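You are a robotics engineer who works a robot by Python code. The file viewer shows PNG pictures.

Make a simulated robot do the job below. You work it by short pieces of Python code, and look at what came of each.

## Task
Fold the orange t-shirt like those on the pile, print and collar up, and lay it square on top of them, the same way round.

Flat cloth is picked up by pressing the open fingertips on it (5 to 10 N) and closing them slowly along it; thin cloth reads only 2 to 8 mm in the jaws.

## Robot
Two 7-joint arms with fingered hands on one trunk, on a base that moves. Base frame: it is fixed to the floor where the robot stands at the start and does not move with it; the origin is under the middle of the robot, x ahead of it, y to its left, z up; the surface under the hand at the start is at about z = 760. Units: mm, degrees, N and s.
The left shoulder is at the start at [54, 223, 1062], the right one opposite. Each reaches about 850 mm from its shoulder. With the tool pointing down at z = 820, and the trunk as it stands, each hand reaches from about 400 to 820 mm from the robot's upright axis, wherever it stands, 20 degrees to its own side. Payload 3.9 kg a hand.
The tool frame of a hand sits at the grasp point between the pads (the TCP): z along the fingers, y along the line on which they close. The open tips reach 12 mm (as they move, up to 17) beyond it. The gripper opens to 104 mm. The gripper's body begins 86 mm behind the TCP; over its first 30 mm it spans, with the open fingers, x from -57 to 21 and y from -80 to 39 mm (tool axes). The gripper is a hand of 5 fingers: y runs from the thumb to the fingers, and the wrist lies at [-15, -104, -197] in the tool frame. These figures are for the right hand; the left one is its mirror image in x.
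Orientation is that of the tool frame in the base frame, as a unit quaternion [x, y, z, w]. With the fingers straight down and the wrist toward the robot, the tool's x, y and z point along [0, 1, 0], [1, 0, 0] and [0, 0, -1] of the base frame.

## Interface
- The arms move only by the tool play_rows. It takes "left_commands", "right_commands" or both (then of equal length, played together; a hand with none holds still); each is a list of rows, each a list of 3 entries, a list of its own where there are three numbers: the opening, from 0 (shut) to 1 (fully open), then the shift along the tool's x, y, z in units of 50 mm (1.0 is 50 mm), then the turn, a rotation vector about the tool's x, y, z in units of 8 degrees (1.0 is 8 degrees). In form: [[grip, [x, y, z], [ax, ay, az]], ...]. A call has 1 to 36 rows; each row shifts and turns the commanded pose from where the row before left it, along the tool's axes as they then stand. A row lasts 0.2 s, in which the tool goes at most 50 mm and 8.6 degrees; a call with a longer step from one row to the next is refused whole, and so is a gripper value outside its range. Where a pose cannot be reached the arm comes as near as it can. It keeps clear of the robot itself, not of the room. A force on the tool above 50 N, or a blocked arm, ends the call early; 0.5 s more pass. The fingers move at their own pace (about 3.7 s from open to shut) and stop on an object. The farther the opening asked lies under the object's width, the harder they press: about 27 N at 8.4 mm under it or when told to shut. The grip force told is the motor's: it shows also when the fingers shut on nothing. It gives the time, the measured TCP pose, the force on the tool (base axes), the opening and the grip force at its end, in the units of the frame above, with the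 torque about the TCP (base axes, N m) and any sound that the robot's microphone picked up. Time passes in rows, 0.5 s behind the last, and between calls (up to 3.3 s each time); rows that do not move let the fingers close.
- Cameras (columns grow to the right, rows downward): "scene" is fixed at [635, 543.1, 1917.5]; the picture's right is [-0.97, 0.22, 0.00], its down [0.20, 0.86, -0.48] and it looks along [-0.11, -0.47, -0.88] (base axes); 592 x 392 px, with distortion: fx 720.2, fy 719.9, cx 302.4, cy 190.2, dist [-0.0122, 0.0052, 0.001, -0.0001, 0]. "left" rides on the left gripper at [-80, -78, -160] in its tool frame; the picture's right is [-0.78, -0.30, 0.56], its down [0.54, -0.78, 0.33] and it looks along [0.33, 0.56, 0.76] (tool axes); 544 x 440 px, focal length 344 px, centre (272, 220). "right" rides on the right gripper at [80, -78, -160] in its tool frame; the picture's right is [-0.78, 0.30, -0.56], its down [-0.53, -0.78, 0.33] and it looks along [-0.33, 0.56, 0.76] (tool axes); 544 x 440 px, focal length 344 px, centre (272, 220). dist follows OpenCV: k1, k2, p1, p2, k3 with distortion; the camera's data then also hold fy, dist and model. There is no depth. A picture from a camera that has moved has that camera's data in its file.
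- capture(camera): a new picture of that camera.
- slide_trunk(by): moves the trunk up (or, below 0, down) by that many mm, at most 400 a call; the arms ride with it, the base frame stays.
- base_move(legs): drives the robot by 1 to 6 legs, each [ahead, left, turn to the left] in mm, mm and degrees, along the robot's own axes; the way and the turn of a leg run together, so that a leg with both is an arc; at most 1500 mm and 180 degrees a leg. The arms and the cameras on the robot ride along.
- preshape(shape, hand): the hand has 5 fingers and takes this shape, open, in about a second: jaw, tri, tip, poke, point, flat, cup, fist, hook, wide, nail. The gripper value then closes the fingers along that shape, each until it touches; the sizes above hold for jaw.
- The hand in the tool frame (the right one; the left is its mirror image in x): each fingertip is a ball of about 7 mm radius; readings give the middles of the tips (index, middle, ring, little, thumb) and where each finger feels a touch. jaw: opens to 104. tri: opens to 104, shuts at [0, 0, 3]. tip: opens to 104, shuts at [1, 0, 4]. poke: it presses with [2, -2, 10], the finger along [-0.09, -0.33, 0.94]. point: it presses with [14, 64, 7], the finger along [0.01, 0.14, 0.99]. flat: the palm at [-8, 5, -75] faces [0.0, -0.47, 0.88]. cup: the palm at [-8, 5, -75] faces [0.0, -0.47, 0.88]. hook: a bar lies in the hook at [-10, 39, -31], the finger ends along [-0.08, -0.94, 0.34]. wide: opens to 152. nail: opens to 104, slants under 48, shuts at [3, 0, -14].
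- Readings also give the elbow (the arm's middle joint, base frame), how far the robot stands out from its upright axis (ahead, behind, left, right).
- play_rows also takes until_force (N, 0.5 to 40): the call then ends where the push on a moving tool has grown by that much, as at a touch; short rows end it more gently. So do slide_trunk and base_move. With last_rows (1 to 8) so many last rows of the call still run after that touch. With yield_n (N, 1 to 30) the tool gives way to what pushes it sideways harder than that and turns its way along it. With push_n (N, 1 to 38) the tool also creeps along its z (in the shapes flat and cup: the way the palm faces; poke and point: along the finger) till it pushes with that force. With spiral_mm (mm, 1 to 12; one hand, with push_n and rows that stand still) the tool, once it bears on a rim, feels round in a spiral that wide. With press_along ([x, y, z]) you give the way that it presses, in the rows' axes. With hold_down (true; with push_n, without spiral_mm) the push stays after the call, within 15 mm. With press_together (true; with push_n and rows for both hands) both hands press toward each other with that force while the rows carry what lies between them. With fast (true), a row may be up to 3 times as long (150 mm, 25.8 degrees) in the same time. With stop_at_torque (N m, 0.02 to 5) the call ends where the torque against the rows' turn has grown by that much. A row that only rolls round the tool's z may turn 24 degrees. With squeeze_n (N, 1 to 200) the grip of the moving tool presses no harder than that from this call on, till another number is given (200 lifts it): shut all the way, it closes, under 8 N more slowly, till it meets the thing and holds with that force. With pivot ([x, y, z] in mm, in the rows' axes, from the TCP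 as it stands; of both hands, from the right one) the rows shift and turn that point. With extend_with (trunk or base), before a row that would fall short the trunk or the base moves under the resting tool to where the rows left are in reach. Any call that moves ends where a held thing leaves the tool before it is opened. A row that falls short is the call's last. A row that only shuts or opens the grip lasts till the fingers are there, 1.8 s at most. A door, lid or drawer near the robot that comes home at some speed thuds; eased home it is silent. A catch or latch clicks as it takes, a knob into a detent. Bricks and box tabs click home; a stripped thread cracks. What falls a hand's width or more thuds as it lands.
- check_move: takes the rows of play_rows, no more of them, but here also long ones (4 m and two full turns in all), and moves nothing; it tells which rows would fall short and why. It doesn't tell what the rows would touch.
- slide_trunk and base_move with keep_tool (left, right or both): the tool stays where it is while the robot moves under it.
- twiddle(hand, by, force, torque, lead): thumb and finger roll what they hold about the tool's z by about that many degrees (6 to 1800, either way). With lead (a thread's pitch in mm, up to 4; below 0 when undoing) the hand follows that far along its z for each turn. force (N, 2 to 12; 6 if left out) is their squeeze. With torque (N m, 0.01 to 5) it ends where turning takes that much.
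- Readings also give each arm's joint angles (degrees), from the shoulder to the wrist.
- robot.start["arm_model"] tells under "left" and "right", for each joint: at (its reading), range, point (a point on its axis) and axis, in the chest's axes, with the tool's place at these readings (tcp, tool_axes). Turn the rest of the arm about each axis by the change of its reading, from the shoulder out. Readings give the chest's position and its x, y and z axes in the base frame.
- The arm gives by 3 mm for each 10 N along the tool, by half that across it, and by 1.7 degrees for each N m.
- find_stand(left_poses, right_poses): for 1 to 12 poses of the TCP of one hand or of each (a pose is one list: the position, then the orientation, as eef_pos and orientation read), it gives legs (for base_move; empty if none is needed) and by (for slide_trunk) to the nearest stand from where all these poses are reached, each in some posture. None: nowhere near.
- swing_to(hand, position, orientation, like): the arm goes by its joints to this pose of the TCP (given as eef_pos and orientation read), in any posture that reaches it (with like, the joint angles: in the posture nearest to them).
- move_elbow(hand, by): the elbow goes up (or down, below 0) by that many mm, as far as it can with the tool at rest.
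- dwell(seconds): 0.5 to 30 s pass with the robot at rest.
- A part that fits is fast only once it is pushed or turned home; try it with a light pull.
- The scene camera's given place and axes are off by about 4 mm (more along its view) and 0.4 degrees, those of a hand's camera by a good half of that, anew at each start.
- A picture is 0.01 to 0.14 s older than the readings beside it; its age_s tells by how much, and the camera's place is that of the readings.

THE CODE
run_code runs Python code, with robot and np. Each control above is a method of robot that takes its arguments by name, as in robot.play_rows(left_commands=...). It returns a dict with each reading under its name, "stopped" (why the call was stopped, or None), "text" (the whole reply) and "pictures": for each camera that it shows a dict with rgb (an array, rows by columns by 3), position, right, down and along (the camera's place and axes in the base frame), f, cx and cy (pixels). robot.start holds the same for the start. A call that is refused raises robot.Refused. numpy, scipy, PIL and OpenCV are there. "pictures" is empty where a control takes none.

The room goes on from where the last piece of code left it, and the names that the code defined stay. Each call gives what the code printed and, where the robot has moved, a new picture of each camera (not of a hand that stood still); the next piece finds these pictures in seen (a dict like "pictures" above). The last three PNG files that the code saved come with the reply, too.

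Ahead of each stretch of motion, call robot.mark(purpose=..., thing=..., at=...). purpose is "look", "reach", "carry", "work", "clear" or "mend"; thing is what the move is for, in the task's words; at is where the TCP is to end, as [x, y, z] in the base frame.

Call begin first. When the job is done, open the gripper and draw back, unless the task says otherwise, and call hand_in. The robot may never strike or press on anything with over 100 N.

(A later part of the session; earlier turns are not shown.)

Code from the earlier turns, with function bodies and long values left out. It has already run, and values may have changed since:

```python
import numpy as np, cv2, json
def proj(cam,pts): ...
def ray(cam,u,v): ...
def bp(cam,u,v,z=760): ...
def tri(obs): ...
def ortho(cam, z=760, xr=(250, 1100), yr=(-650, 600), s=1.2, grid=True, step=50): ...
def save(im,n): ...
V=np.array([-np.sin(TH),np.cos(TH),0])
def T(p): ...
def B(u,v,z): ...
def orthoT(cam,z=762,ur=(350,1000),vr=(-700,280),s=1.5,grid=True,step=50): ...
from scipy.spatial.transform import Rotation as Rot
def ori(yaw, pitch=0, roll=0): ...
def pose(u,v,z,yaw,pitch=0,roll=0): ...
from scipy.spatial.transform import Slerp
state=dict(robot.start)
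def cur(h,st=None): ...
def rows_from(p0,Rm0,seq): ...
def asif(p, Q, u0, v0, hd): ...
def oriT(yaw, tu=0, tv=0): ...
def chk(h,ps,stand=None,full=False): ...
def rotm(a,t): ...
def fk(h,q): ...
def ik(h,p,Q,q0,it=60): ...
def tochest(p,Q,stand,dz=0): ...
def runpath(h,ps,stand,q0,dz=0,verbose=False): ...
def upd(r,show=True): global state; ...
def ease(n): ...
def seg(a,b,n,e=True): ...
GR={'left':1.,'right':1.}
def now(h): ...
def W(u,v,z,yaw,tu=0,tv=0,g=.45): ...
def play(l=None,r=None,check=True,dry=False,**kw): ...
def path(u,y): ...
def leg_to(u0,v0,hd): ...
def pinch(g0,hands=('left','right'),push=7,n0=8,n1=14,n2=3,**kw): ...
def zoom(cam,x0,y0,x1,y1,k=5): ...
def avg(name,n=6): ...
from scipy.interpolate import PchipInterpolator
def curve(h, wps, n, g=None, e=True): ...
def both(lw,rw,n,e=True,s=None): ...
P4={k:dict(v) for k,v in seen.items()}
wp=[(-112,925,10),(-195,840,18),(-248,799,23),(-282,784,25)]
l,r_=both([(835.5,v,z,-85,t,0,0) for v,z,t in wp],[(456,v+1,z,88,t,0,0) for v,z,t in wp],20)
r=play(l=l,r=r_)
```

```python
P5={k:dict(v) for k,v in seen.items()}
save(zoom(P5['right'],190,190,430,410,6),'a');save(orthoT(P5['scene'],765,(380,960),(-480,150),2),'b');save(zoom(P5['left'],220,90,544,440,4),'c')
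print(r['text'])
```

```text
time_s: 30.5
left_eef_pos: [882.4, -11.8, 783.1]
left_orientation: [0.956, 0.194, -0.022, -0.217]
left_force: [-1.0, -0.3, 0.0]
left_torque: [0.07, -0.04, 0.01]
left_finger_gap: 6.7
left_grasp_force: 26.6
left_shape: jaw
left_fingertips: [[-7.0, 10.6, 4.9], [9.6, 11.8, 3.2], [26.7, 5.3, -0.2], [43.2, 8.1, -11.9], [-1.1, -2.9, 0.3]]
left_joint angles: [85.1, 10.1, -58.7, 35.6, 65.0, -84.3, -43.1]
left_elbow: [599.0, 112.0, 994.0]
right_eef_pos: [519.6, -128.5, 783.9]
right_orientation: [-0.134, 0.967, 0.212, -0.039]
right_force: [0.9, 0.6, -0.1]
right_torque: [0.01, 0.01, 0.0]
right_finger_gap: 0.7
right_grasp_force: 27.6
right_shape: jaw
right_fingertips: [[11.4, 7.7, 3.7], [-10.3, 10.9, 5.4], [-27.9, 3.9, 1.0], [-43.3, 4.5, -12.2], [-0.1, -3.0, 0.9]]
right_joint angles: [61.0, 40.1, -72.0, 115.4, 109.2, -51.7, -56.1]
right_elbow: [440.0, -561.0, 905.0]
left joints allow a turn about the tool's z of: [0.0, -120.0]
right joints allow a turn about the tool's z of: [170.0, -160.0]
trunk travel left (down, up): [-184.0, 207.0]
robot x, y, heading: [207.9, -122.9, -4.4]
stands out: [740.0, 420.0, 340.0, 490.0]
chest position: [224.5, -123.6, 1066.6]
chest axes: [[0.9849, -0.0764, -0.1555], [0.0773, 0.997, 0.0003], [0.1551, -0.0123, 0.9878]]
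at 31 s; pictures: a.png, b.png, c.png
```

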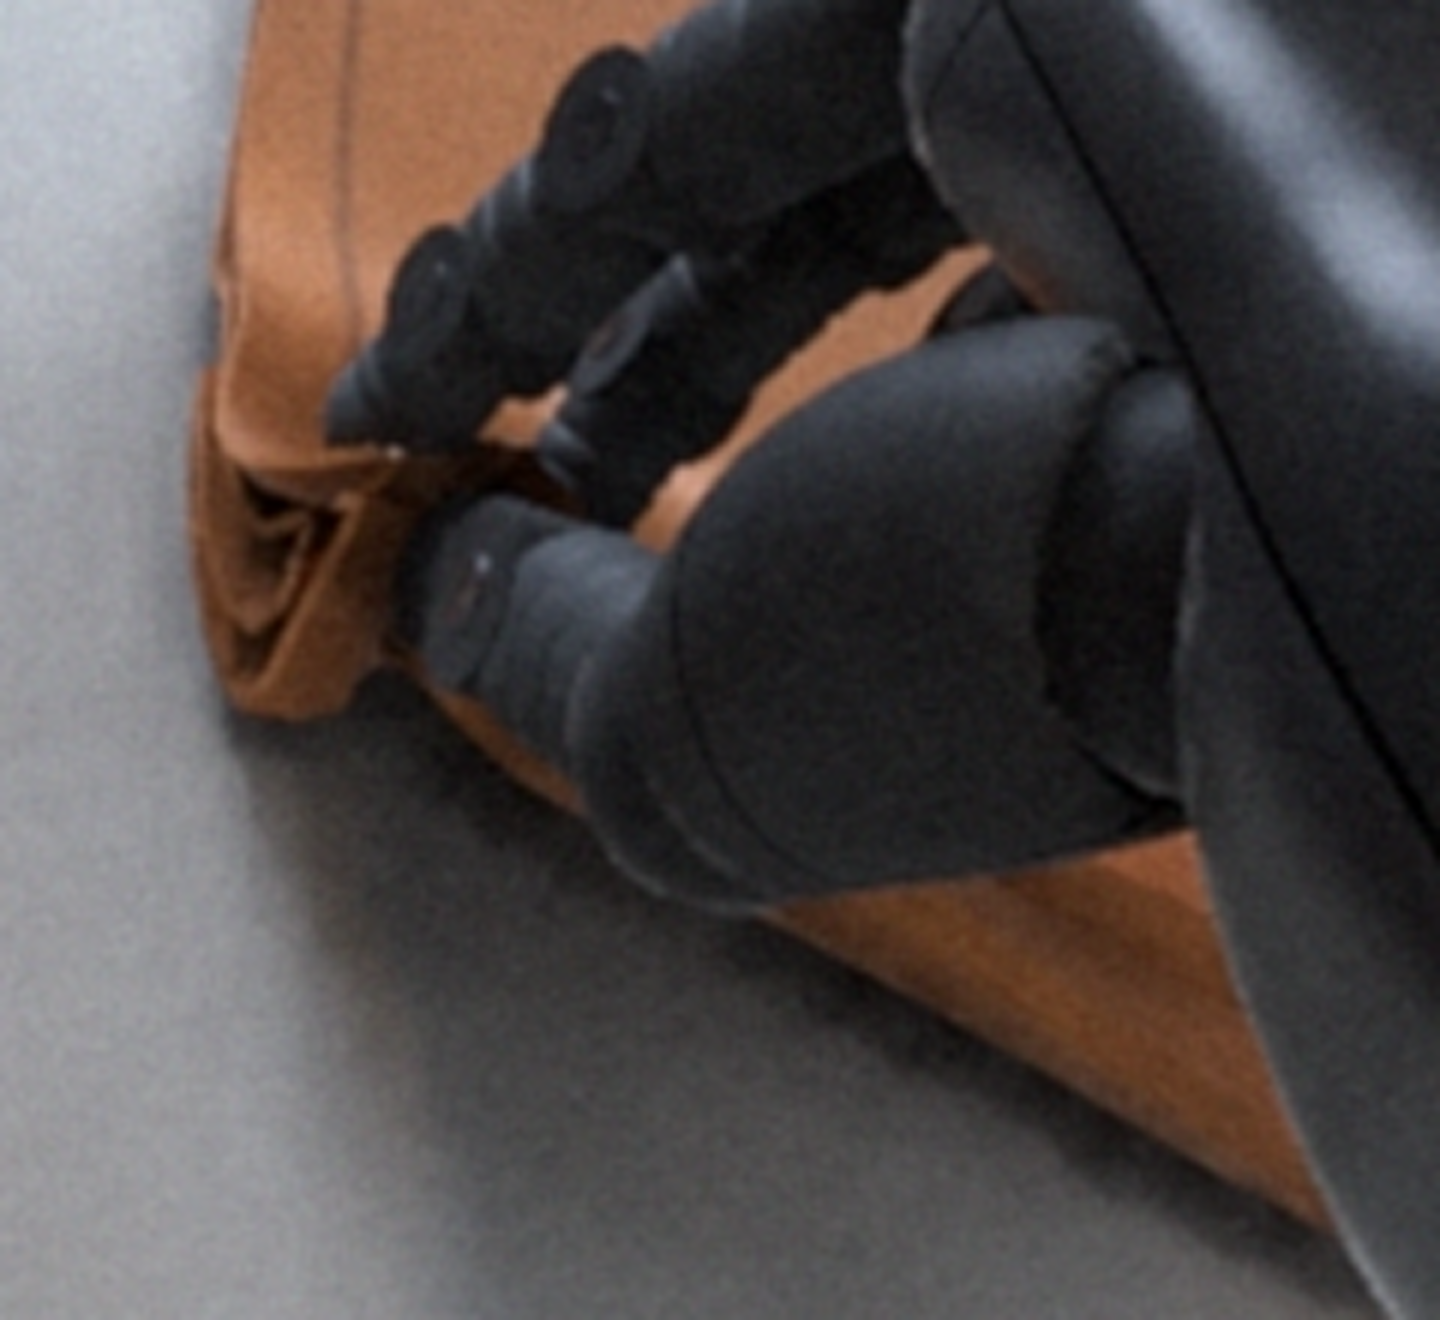

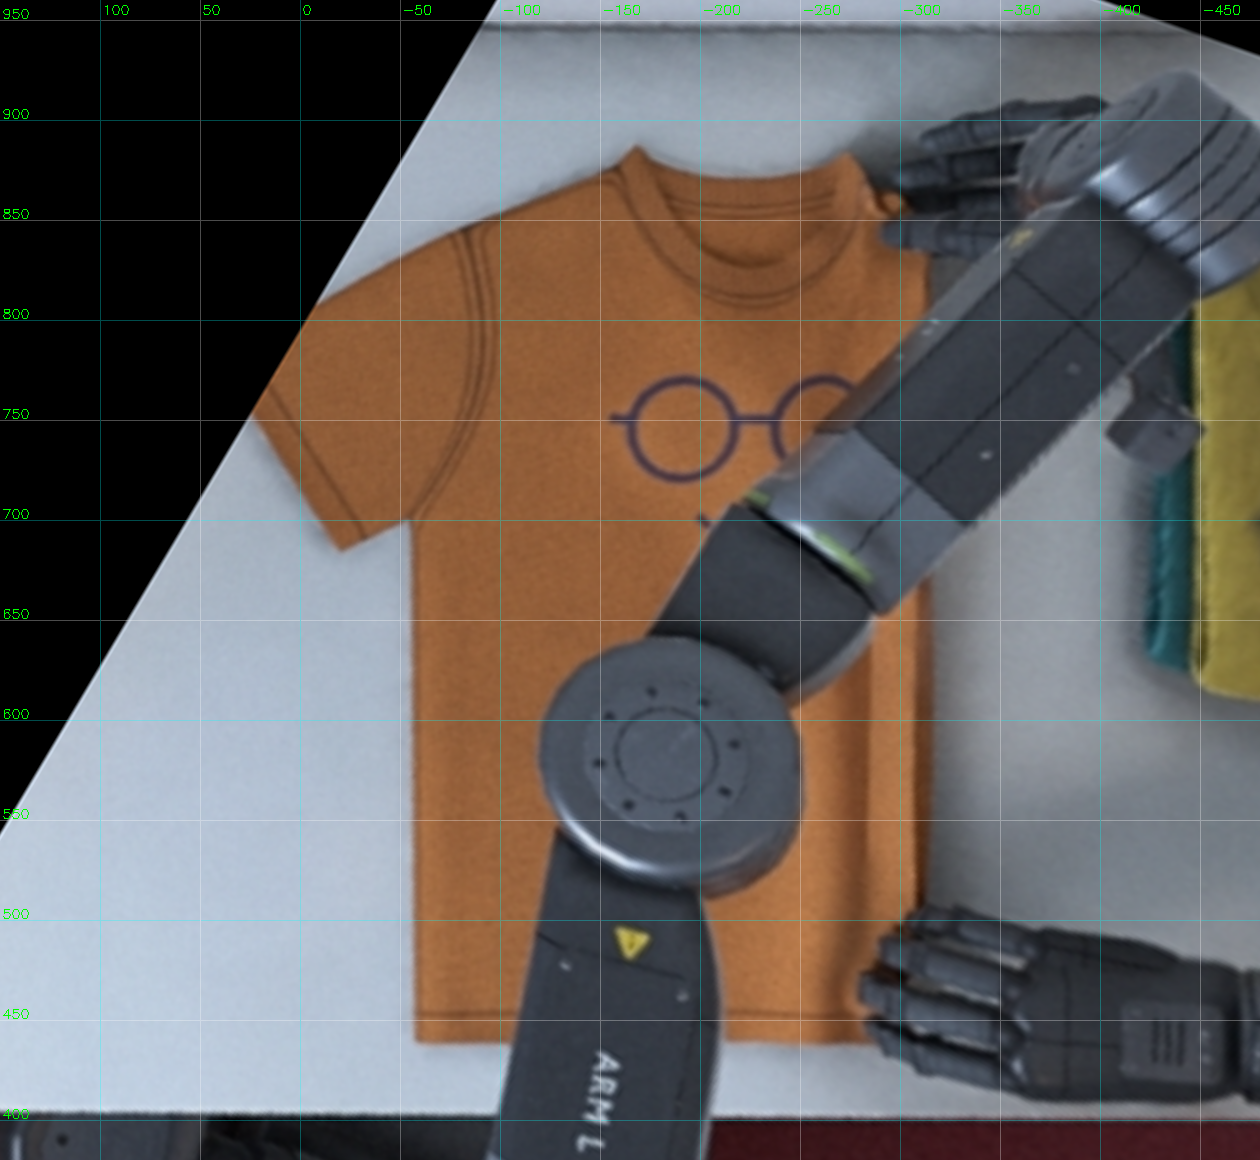

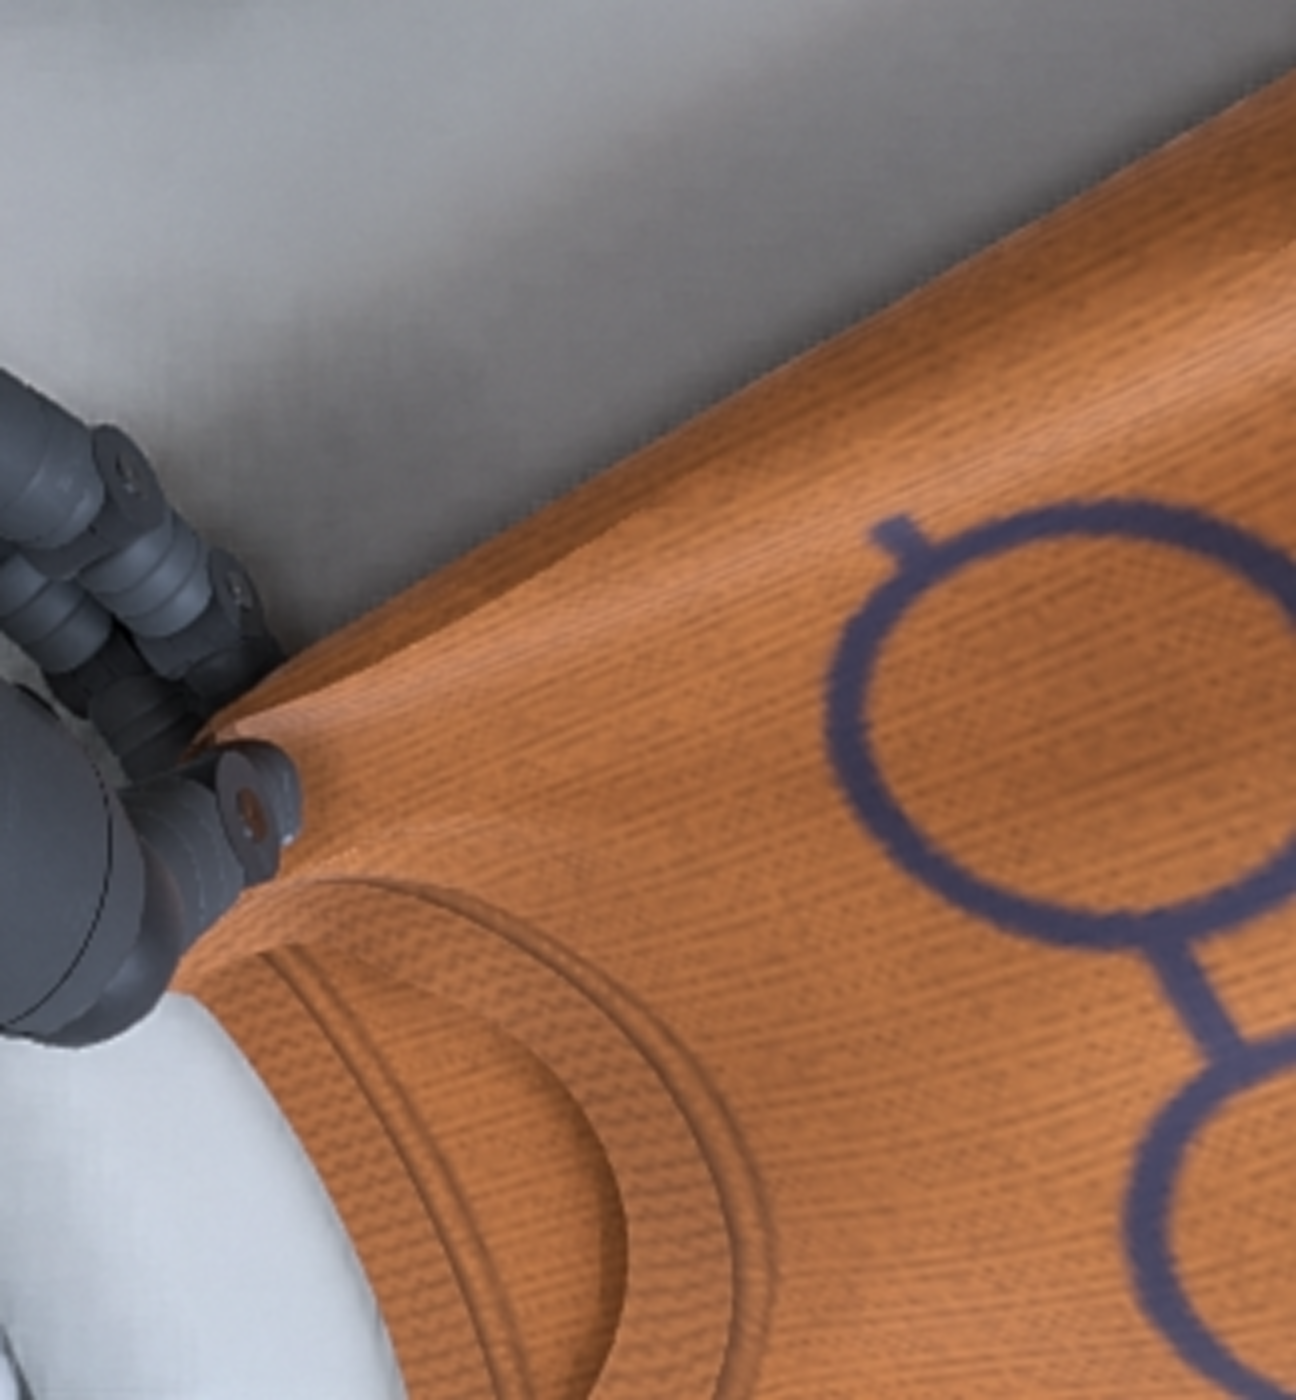

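```python
robot.mark(purpose='clear',thing='orange t-shirt',at=[float(x) for x in B(834,-298,830)])
def hold(h,g,n):
    p,Q=cur(h);return [(p,Q,g)]*n
GR['left']=GR['right']=.3
l,r_=both([(834,-298,815,-85,22,0,.32),(832,-296,845,-85,15,0,.38)],[(457,-298,815,88,22,0,.32),(459,-296,845,88,15,0,.38)],6)
r=play(l=hold('left',.3,1)+l,r=hold('right',.3,1)+r_)
if r:
    robot.mark(purpose='reach',thing='orange t-shirt',at=[float(x) for x in B(832,-125,870)])
    l,r_=both([(832,-230,872,-85,6,0,.45),(832,-125,870,-85,0,0,.5)],[(460,-230,872,88,6,0,.45),(460,-125,870,88,0,0,.5)],8)
    r=play(l=l,r=r_)
```

```text
t 32.9 stopped: None | base [207.9, -122.9, -4.4] chest [224.3, -123.2, 1067.3]
  left [ 832.  -295.9  845.6] F [-0.1, -0.3, -0.3] gap 40.0 grip 0.0 q [86, 15, -52, 46, 70, -86, -40]
  right [ 459.  -295.6  844.6] F [0.0, 0.2, -0.1] gap 40.7 grip 0.1 q [74, 39, -72, 120, 106, -58, -40]
t 35.6 stopped: None | base [207.9, -122.9, -4.4] chest [224.3, -121.3, 1066.7]
  left [ 831.3 -124.6  870.6] F [0.1, 0.0, -0.2] gap 51.1 grip 0.1 q [72, 44, -38, 70, 87, -87, -46]
  right [ 459.6 -124.   870.3] F [0.1, 0.1, 0.2] gap 51.8 grip 0.1 q [92, 3, -83, 112, 87, -62, -2]
at 36 s; pictures: scene, right, left
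```

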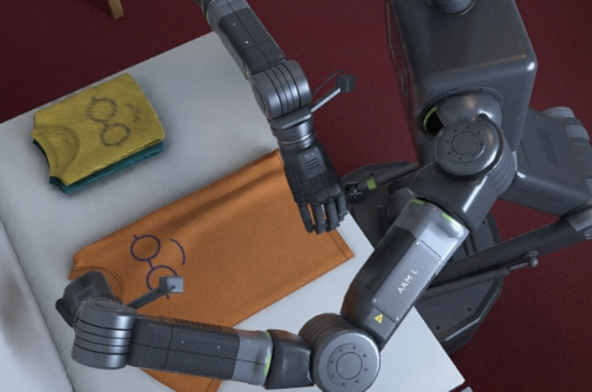

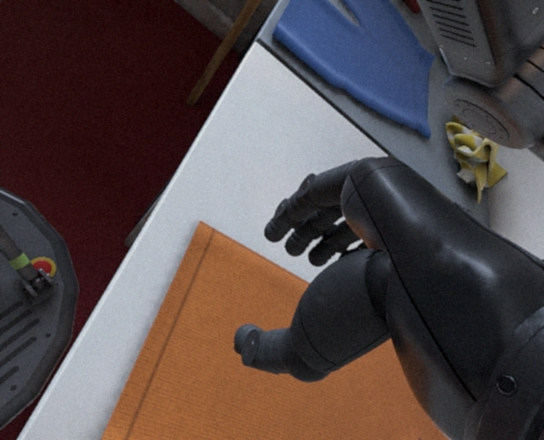

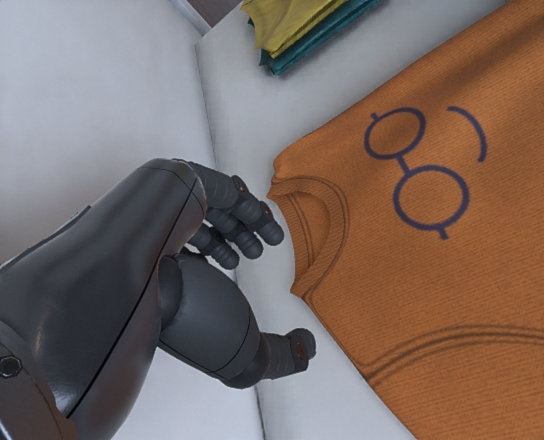

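```python
P6={k:dict(v) for k,v in seen.items()}
save(orthoT(P6['scene'],768,(380,960),(-480,100),2),'a')
save(np.hstack([orthoT(P6['left'],768,(400,960),(-460,50),1.8),orthoT(P6['right'],765,(400,960),(-300,50),1.8)]),'b')
save(zoom(P6['scene'],50,130,370,392,4),'c')
```

```text
at 36 s; pictures: a.png, b.png, c.png
```

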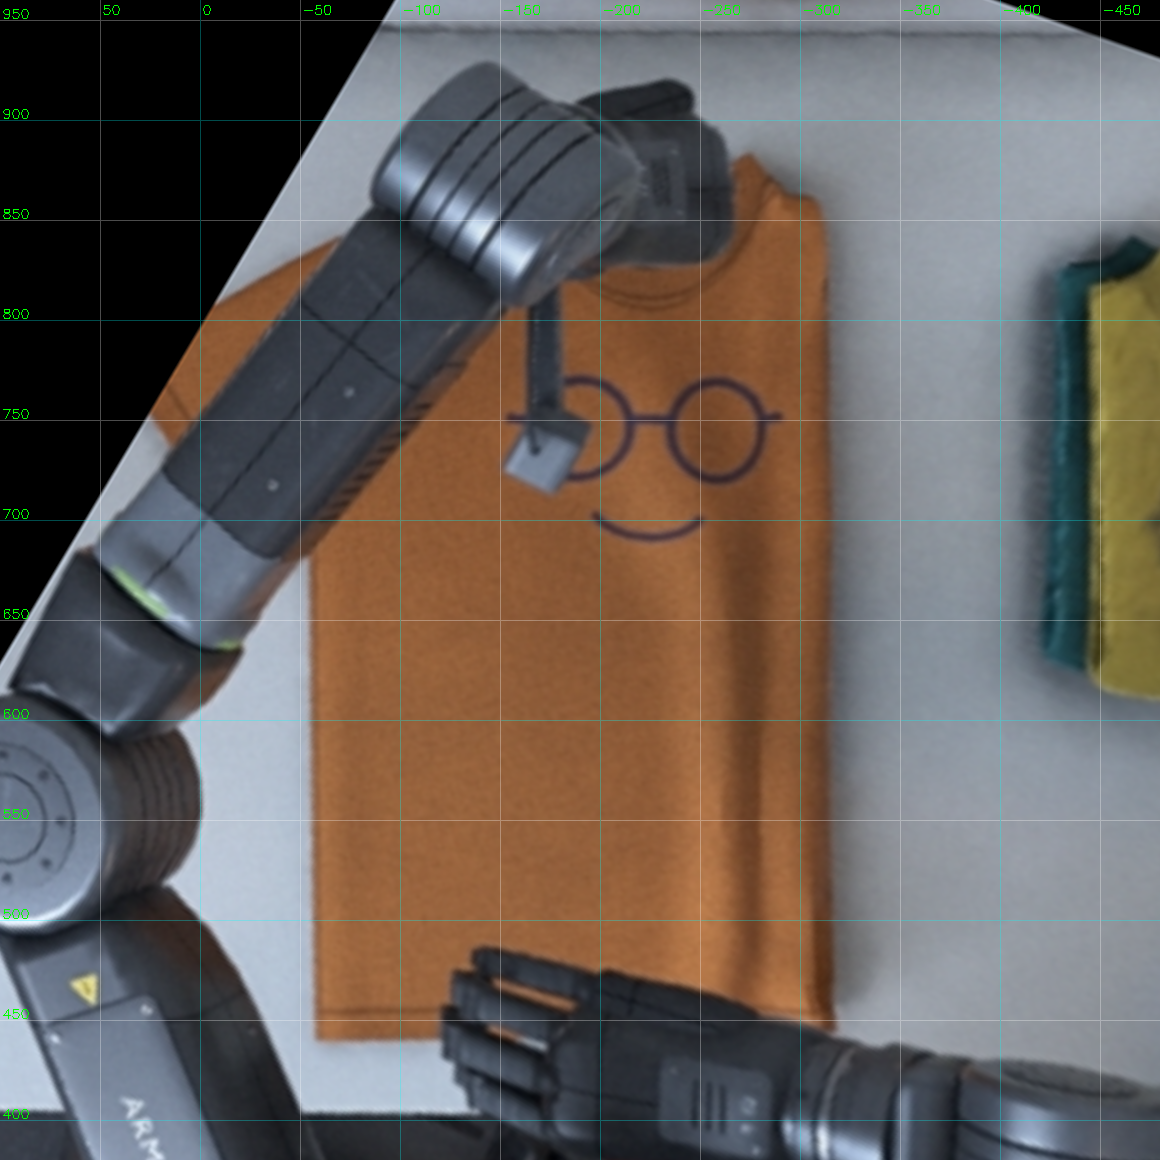

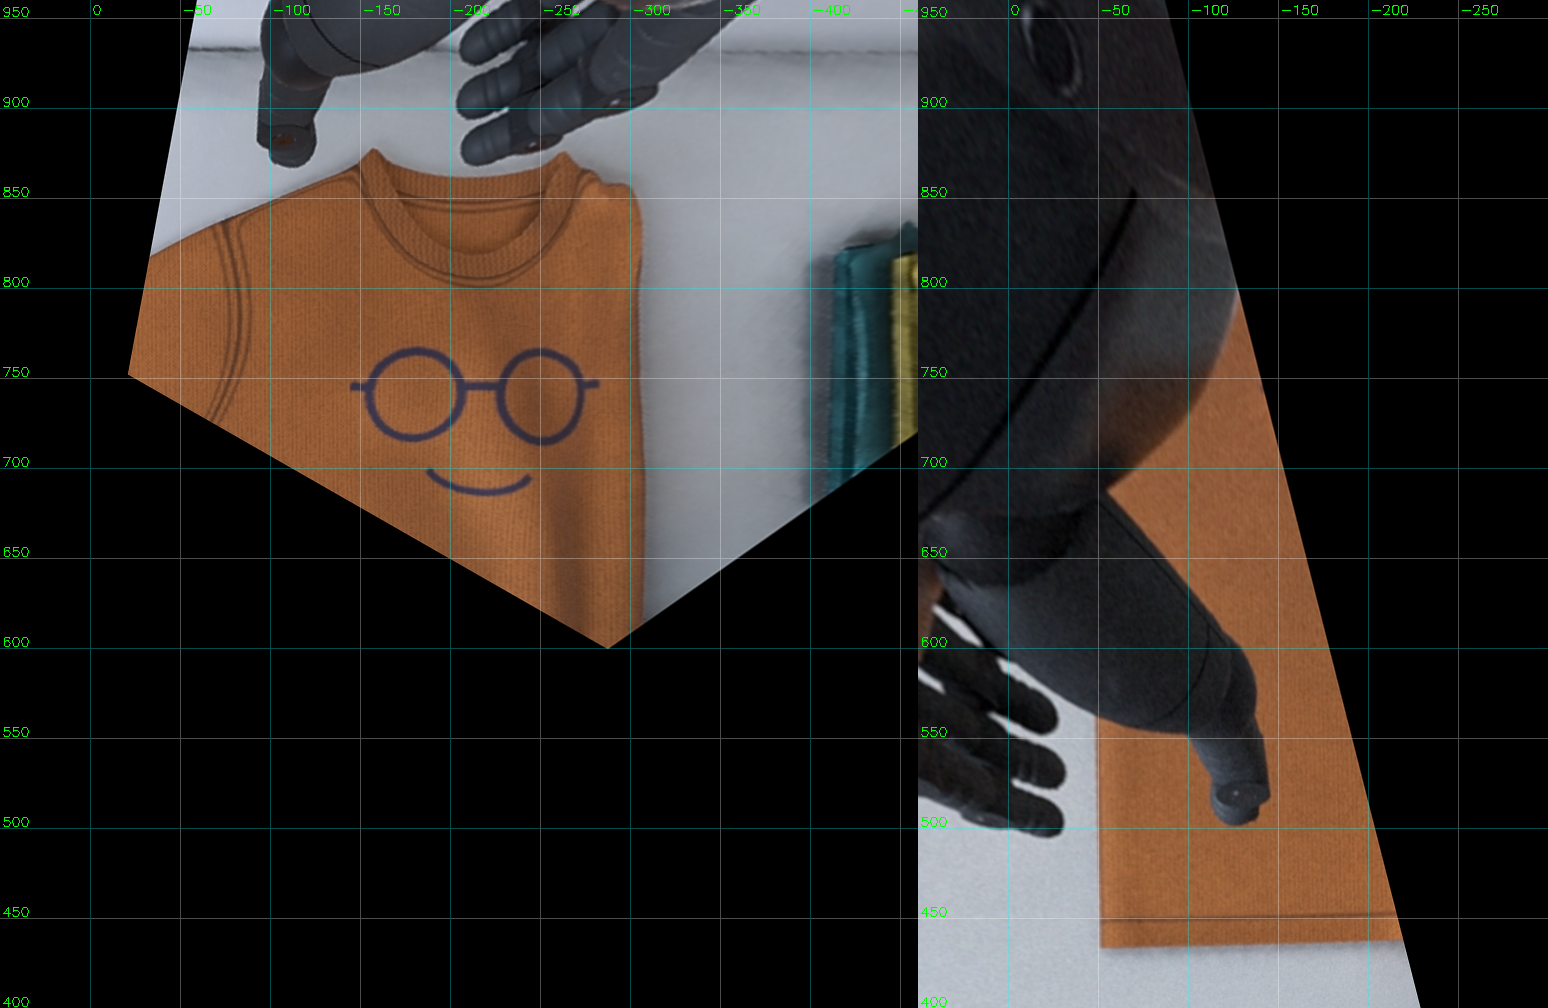

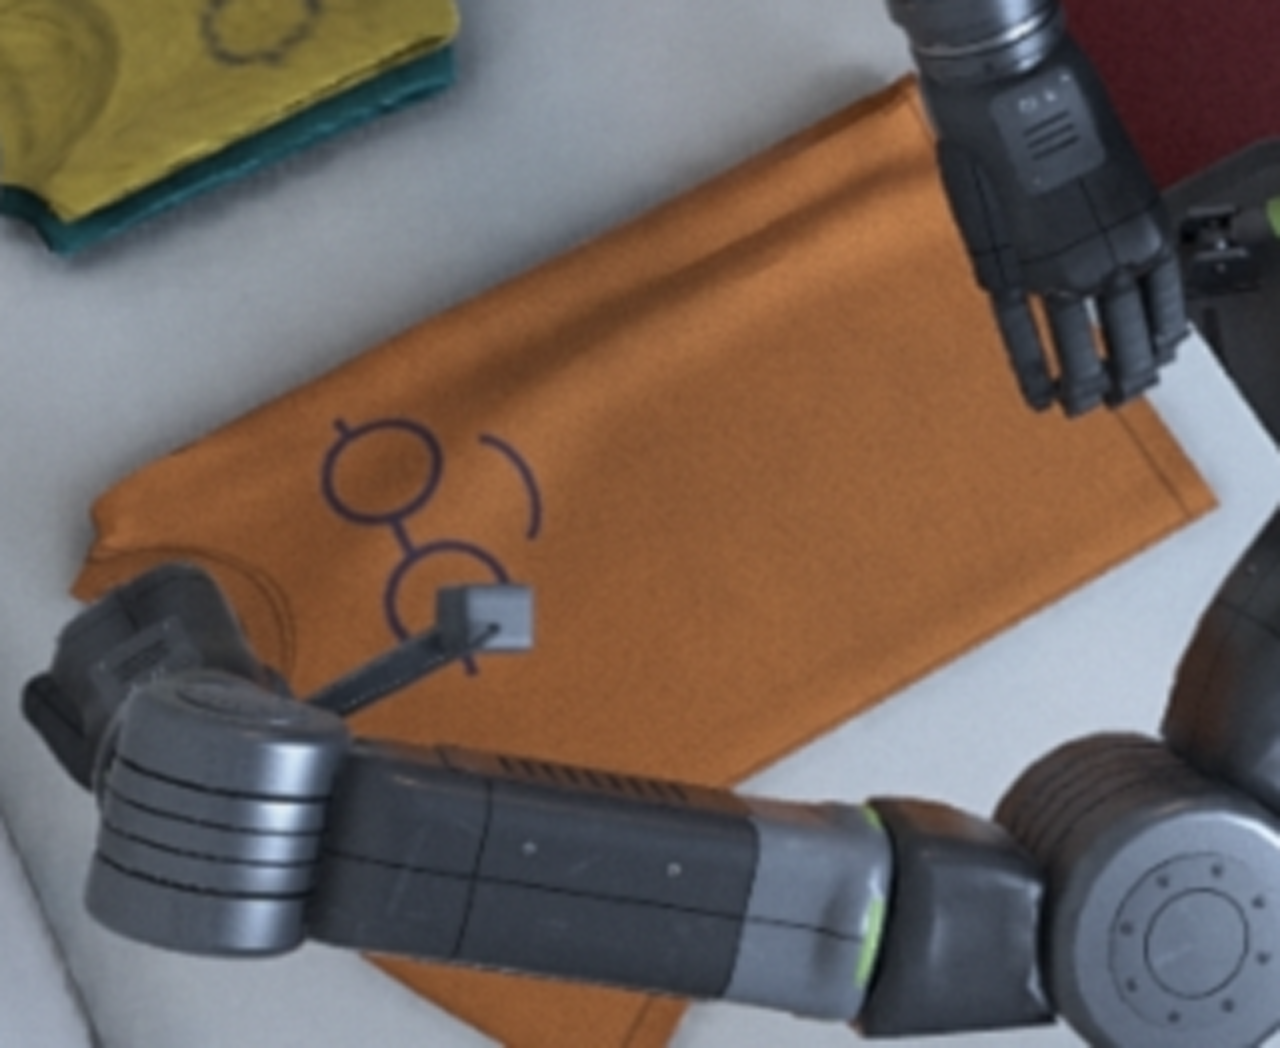

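```python
robot.mark(purpose='reach',thing='orange t-shirt',at=[float(x) for x in B(830,-123,772)])
lt=W(830,-123,781,-85,g=.5);rt=W(458,-124,781,88,g=.5)
r=play(l=seg(now('left'),lt,5),r=seg(now('right'),rt,5))
def pinch2(g0,shift,push=7,n0=6,n1=16,n2=3,**kw):
    a={}
    for h,sh in shift.items():
        d=cur(h)[1].T@np.asarray(sh,float)/50/n1
        a[h+'_commands']=[[g0,[0,0,0],[0,0,0]]]*n0+[[float(g0+(.05-g0)*(i+1)/n1),[float(d[0]),float(d[1]),0.],[0,0,0]] for i in range(n1)]+[[0.,[0,0,0],[0,0,0]]]*n2
    r=robot.play_rows(**a,push_n=push,**kw)
    for h in shift:GR[h]=0.
    return upd(r)
if r and not r['stopped']:
    r=pinch2(.5,{'left':-22*V,'right':-22*V});print(state['left_fingertips'],state['right_fingertips'])
```

```text
t 37.8 stopped: None | base [207.9, -122.9, -4.4] chest [224.3, -121.4, 1066.6]
  left [ 830.8 -123.3  780.1] F [-0.4, -0.2, -0.3] gap 51.1 grip 0.0 q [64, 43, -39, 67, 86, -78, -53]
  right [ 458.2 -125.3  781.1] F [0.1, 0.4, 0.2] gap 51.8 grip 0.1 q [83, 4, -92, 111, 77, -56, -5]
t 43.3 stopped: None | base [207.9, -123.0, -4.4] chest [222.7, -121.9, 1066.7]
  left [ 830.6 -146.6  772.3] F [-2.1, 0.8, 8.4] gap 8.5 grip 27.2 q [64, 40, -40, 66, 85, -77, -53]
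  right [ 458.7 -146.5  773.1] F [1.3, 1.7, 7.0] gap 9.6 grip 26.8 q [82, 8, -92, 112, 77, -55, -8]
[[-3.4, 12.8, 3.7], [11.7, 12.2, 3.2], [27.9, 7.8, -0.5], [42.4, 10.0, -12.1], [-1.9, -2.4, -0.4]] [[6.4, 13.0, 3.9], [-9.8, 13.2, 2.7], [-27.4, 9.0, 0.0], [-42.6, 10.2, -11.6], [2.5, -1.9, 0.4]]
at 43 s; pictures: scene, right, left
```

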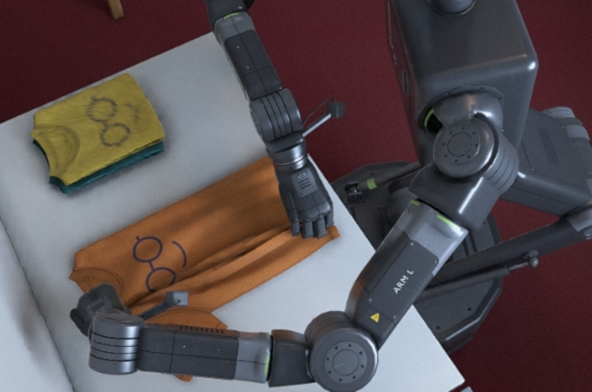

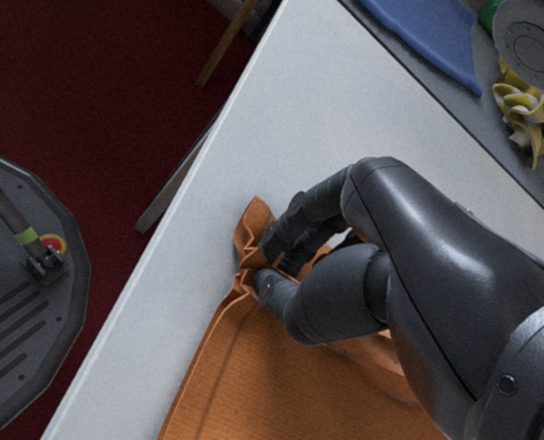

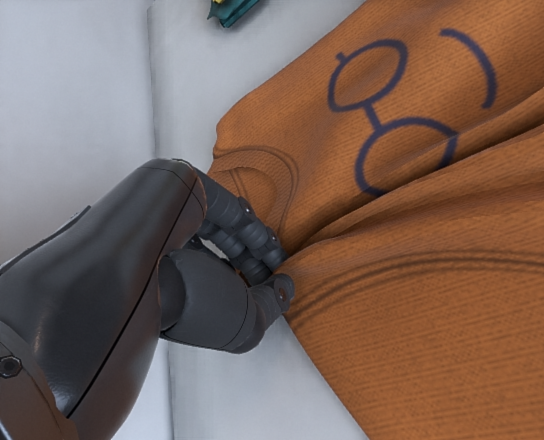

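```python
P7={k:dict(v) for k,v in seen.items()}
robot.mark(purpose='work',thing='orange t-shirt',at=[float(x) for x in B(833,-292,948)])
wp=[(-160,798,0,1),(-215,852,-3,2),(-272,912,-6,3),(-292,948,-8,3)]
l,r_=both([(830.5+s,v,z,-85,t,0,0) for v,z,t,s in wp],[(458.5-s*.7,v,z,88,t,0,0) for v,z,t,s in wp],16)
r=play(l=l,r=r_)
P8={k:dict(v) for k,v in seen.items()}
```

```text
t 47.0 stopped: None | base [207.9, -122.9, -4.4] chest [224.8, -122.8, 1066.4]
  left [ 834.8 -292.1  943. ] F [-1.0, -0.3, -0.5] gap 7.8 grip 27.2 q [85, 24, -40, 57, 82, -83, -39]
  right [ 457.2 -291.7  946.3] F [1.1, 0.4, 0.0] gap 7.4 grip 27.2 q [102, 26, -74, 118, 108, -77, -16]
at 47 s; pictures: scene, right, left
```

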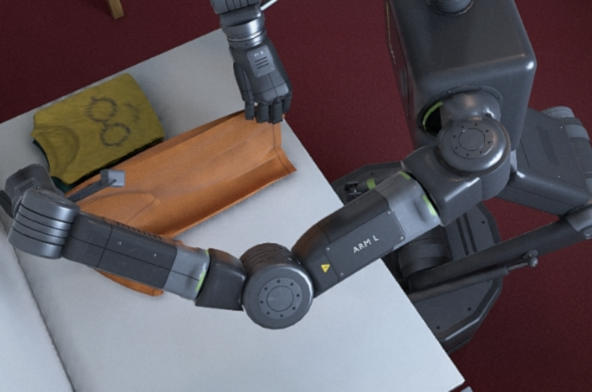

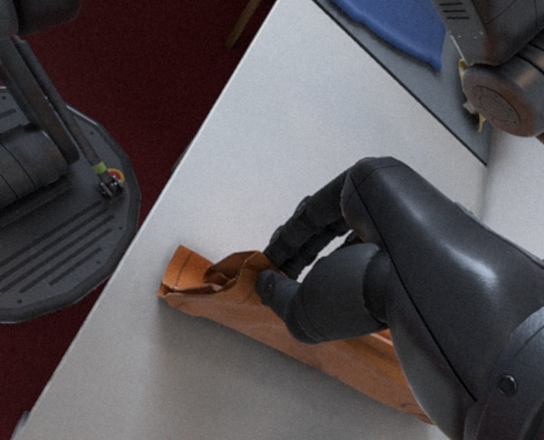

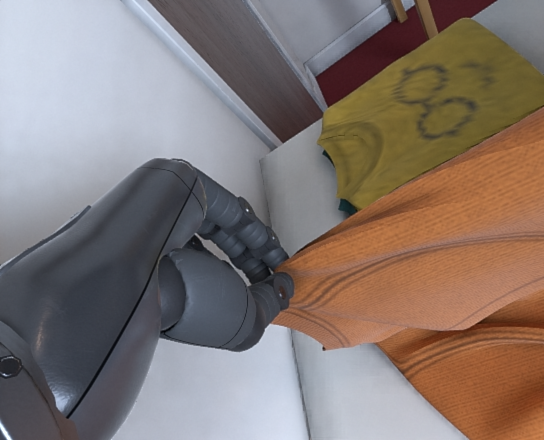

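```python
save(zoom(P8['right'],130,210,450,440,5),'a');save(zoom(P8['left'],250,90,544,440,4),'b');save(zoom(P8['scene'],20,80,330,320,5),'c')
print(T(bp(P8['right'],180,245,765)),T(bp(P8['right'],158,297,768)),T(bp(P8['scene'],296,169,765)),T(bp(P8['scene'],160,295,765)))
```

```text
[ 407.92764234 -146.58778232  765.        ] [ 408.82909665 -176.45517536  768.        ] [ 437.62679594 -261.21580044  765.        ] [ 760.01010433 -166.79411829  765.        ]
at 47 s; pictures: a.png, b.png, c.png
```

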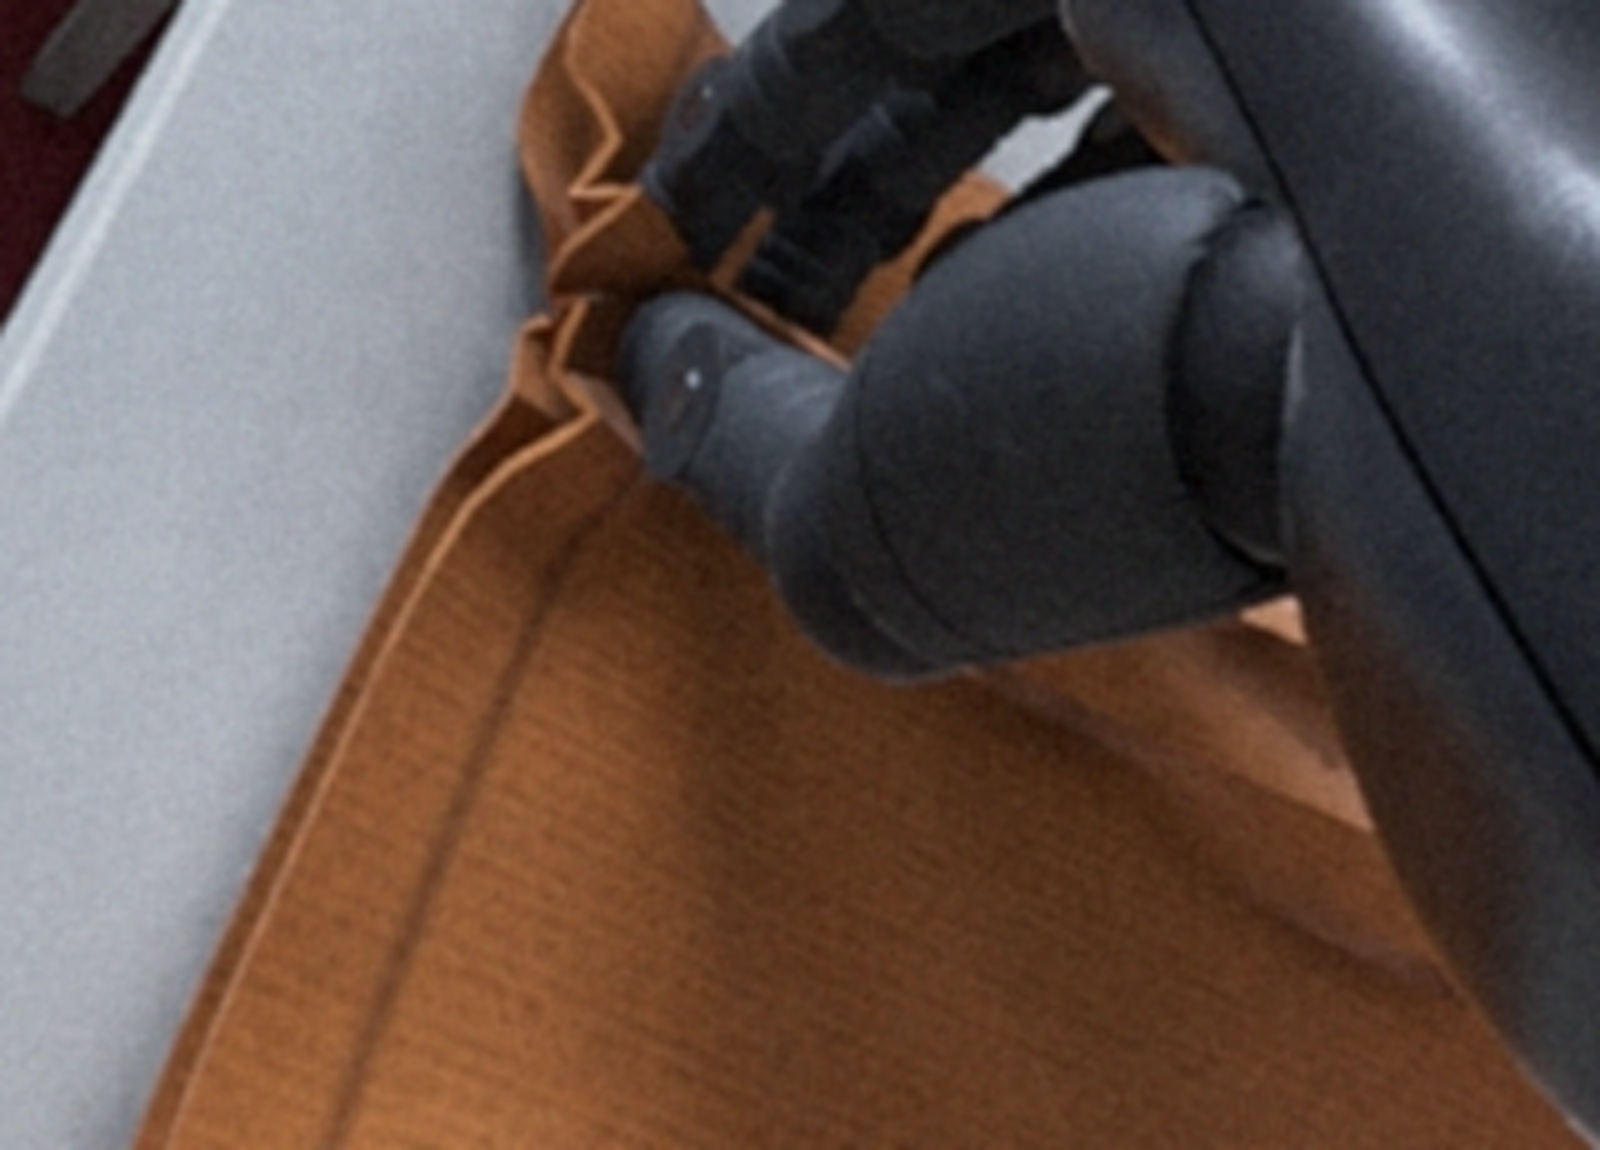

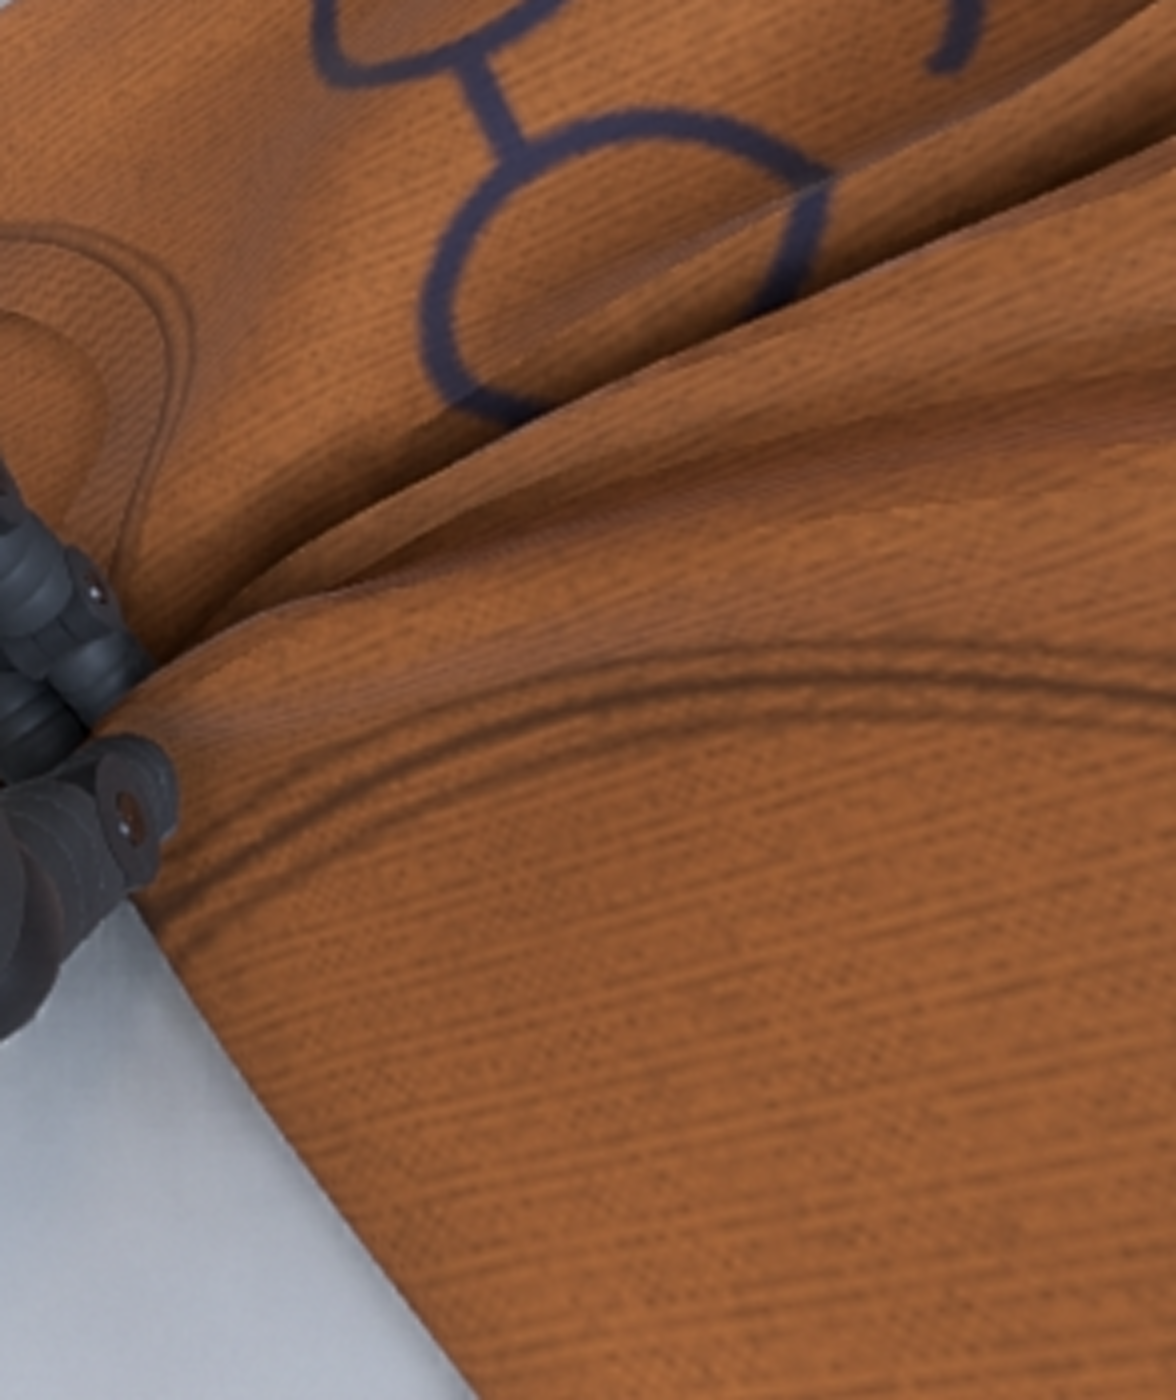

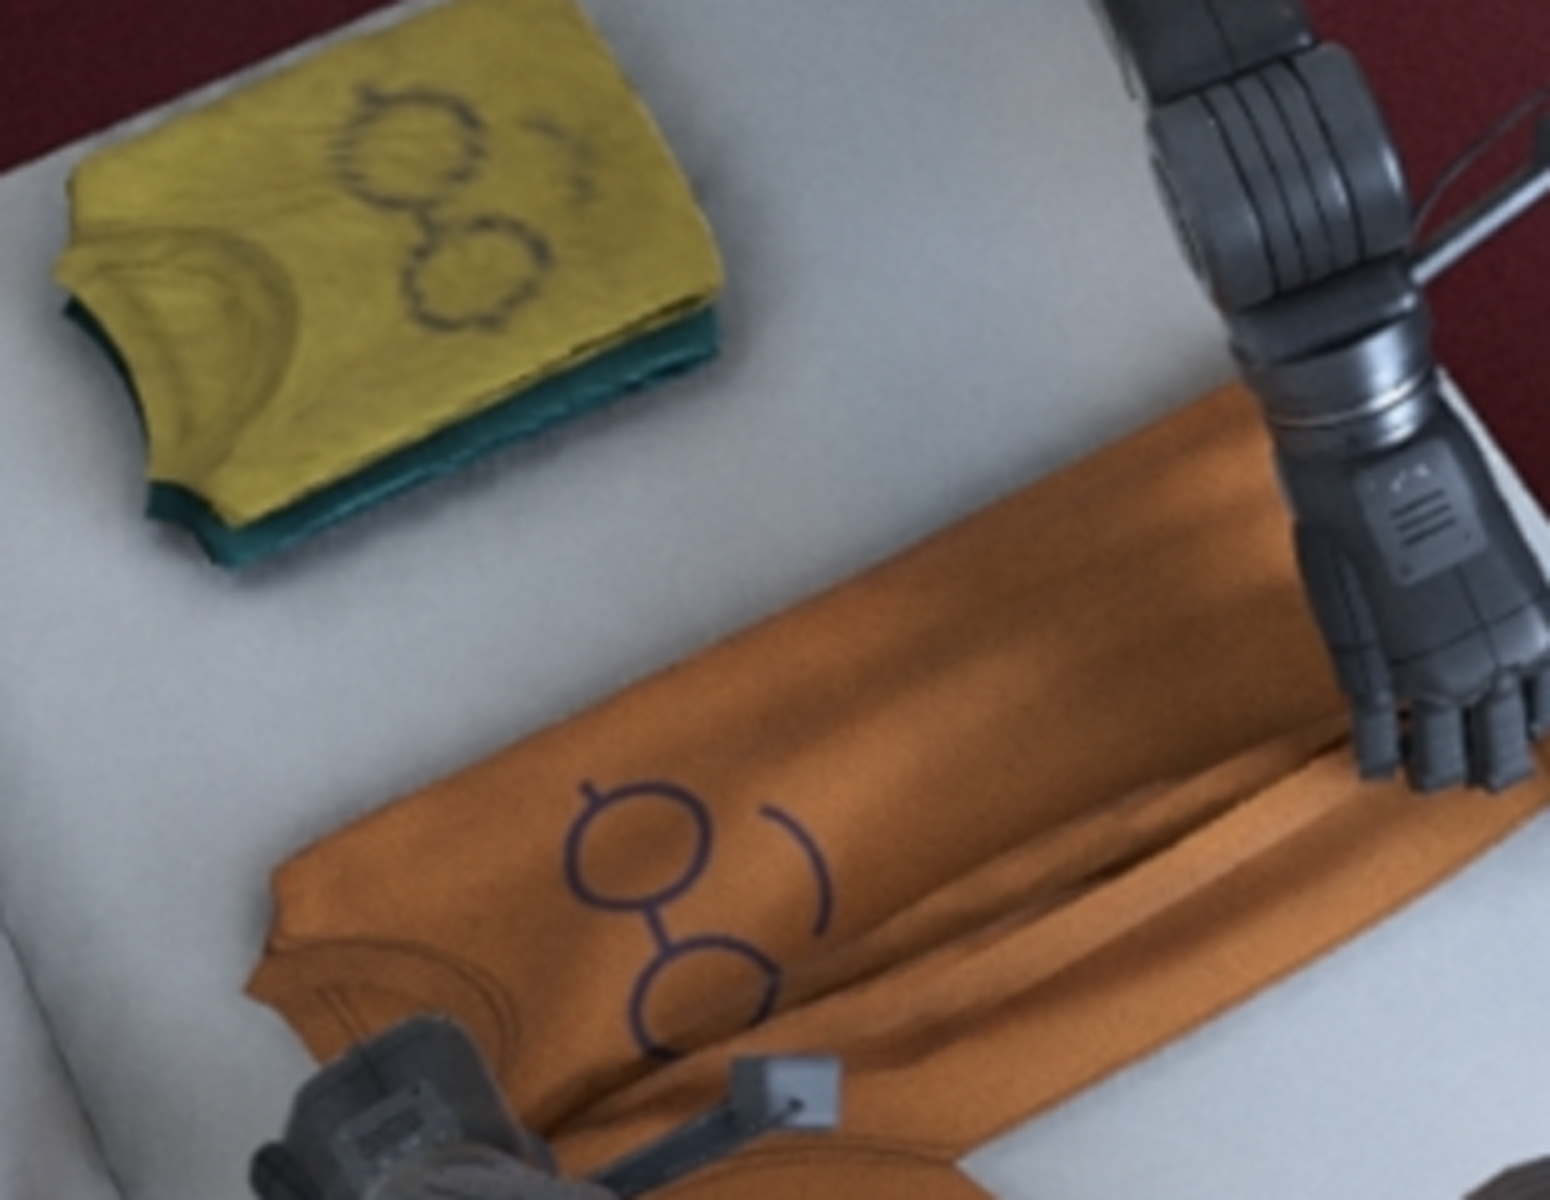

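```python
P8={k:dict(v) for k,v in seen.items()}
save(zoom(P8['right'],130,210,450,440,5),'a');save(zoom(P8['left'],250,90,544,440,4),'b');save(zoom(P8['scene'],20,80,330,320,5),'c')
print(T(bp(P8['right'],180,245,765)),T(bp(P8['right'],158,297,768)),T(bp(P8['scene'],296,169,765)),T(bp(P8['scene'],160,295,765)))
```

```text
[ 436.46967579 -245.27335369  765.        ] [ 440.693213   -301.30404188  768.        ] [ 437.62679594 -261.21580044  765.        ] [ 760.01010433 -166.79411829  765.        ]
at 47 s; pictures: a.png, b.png, c.png
```

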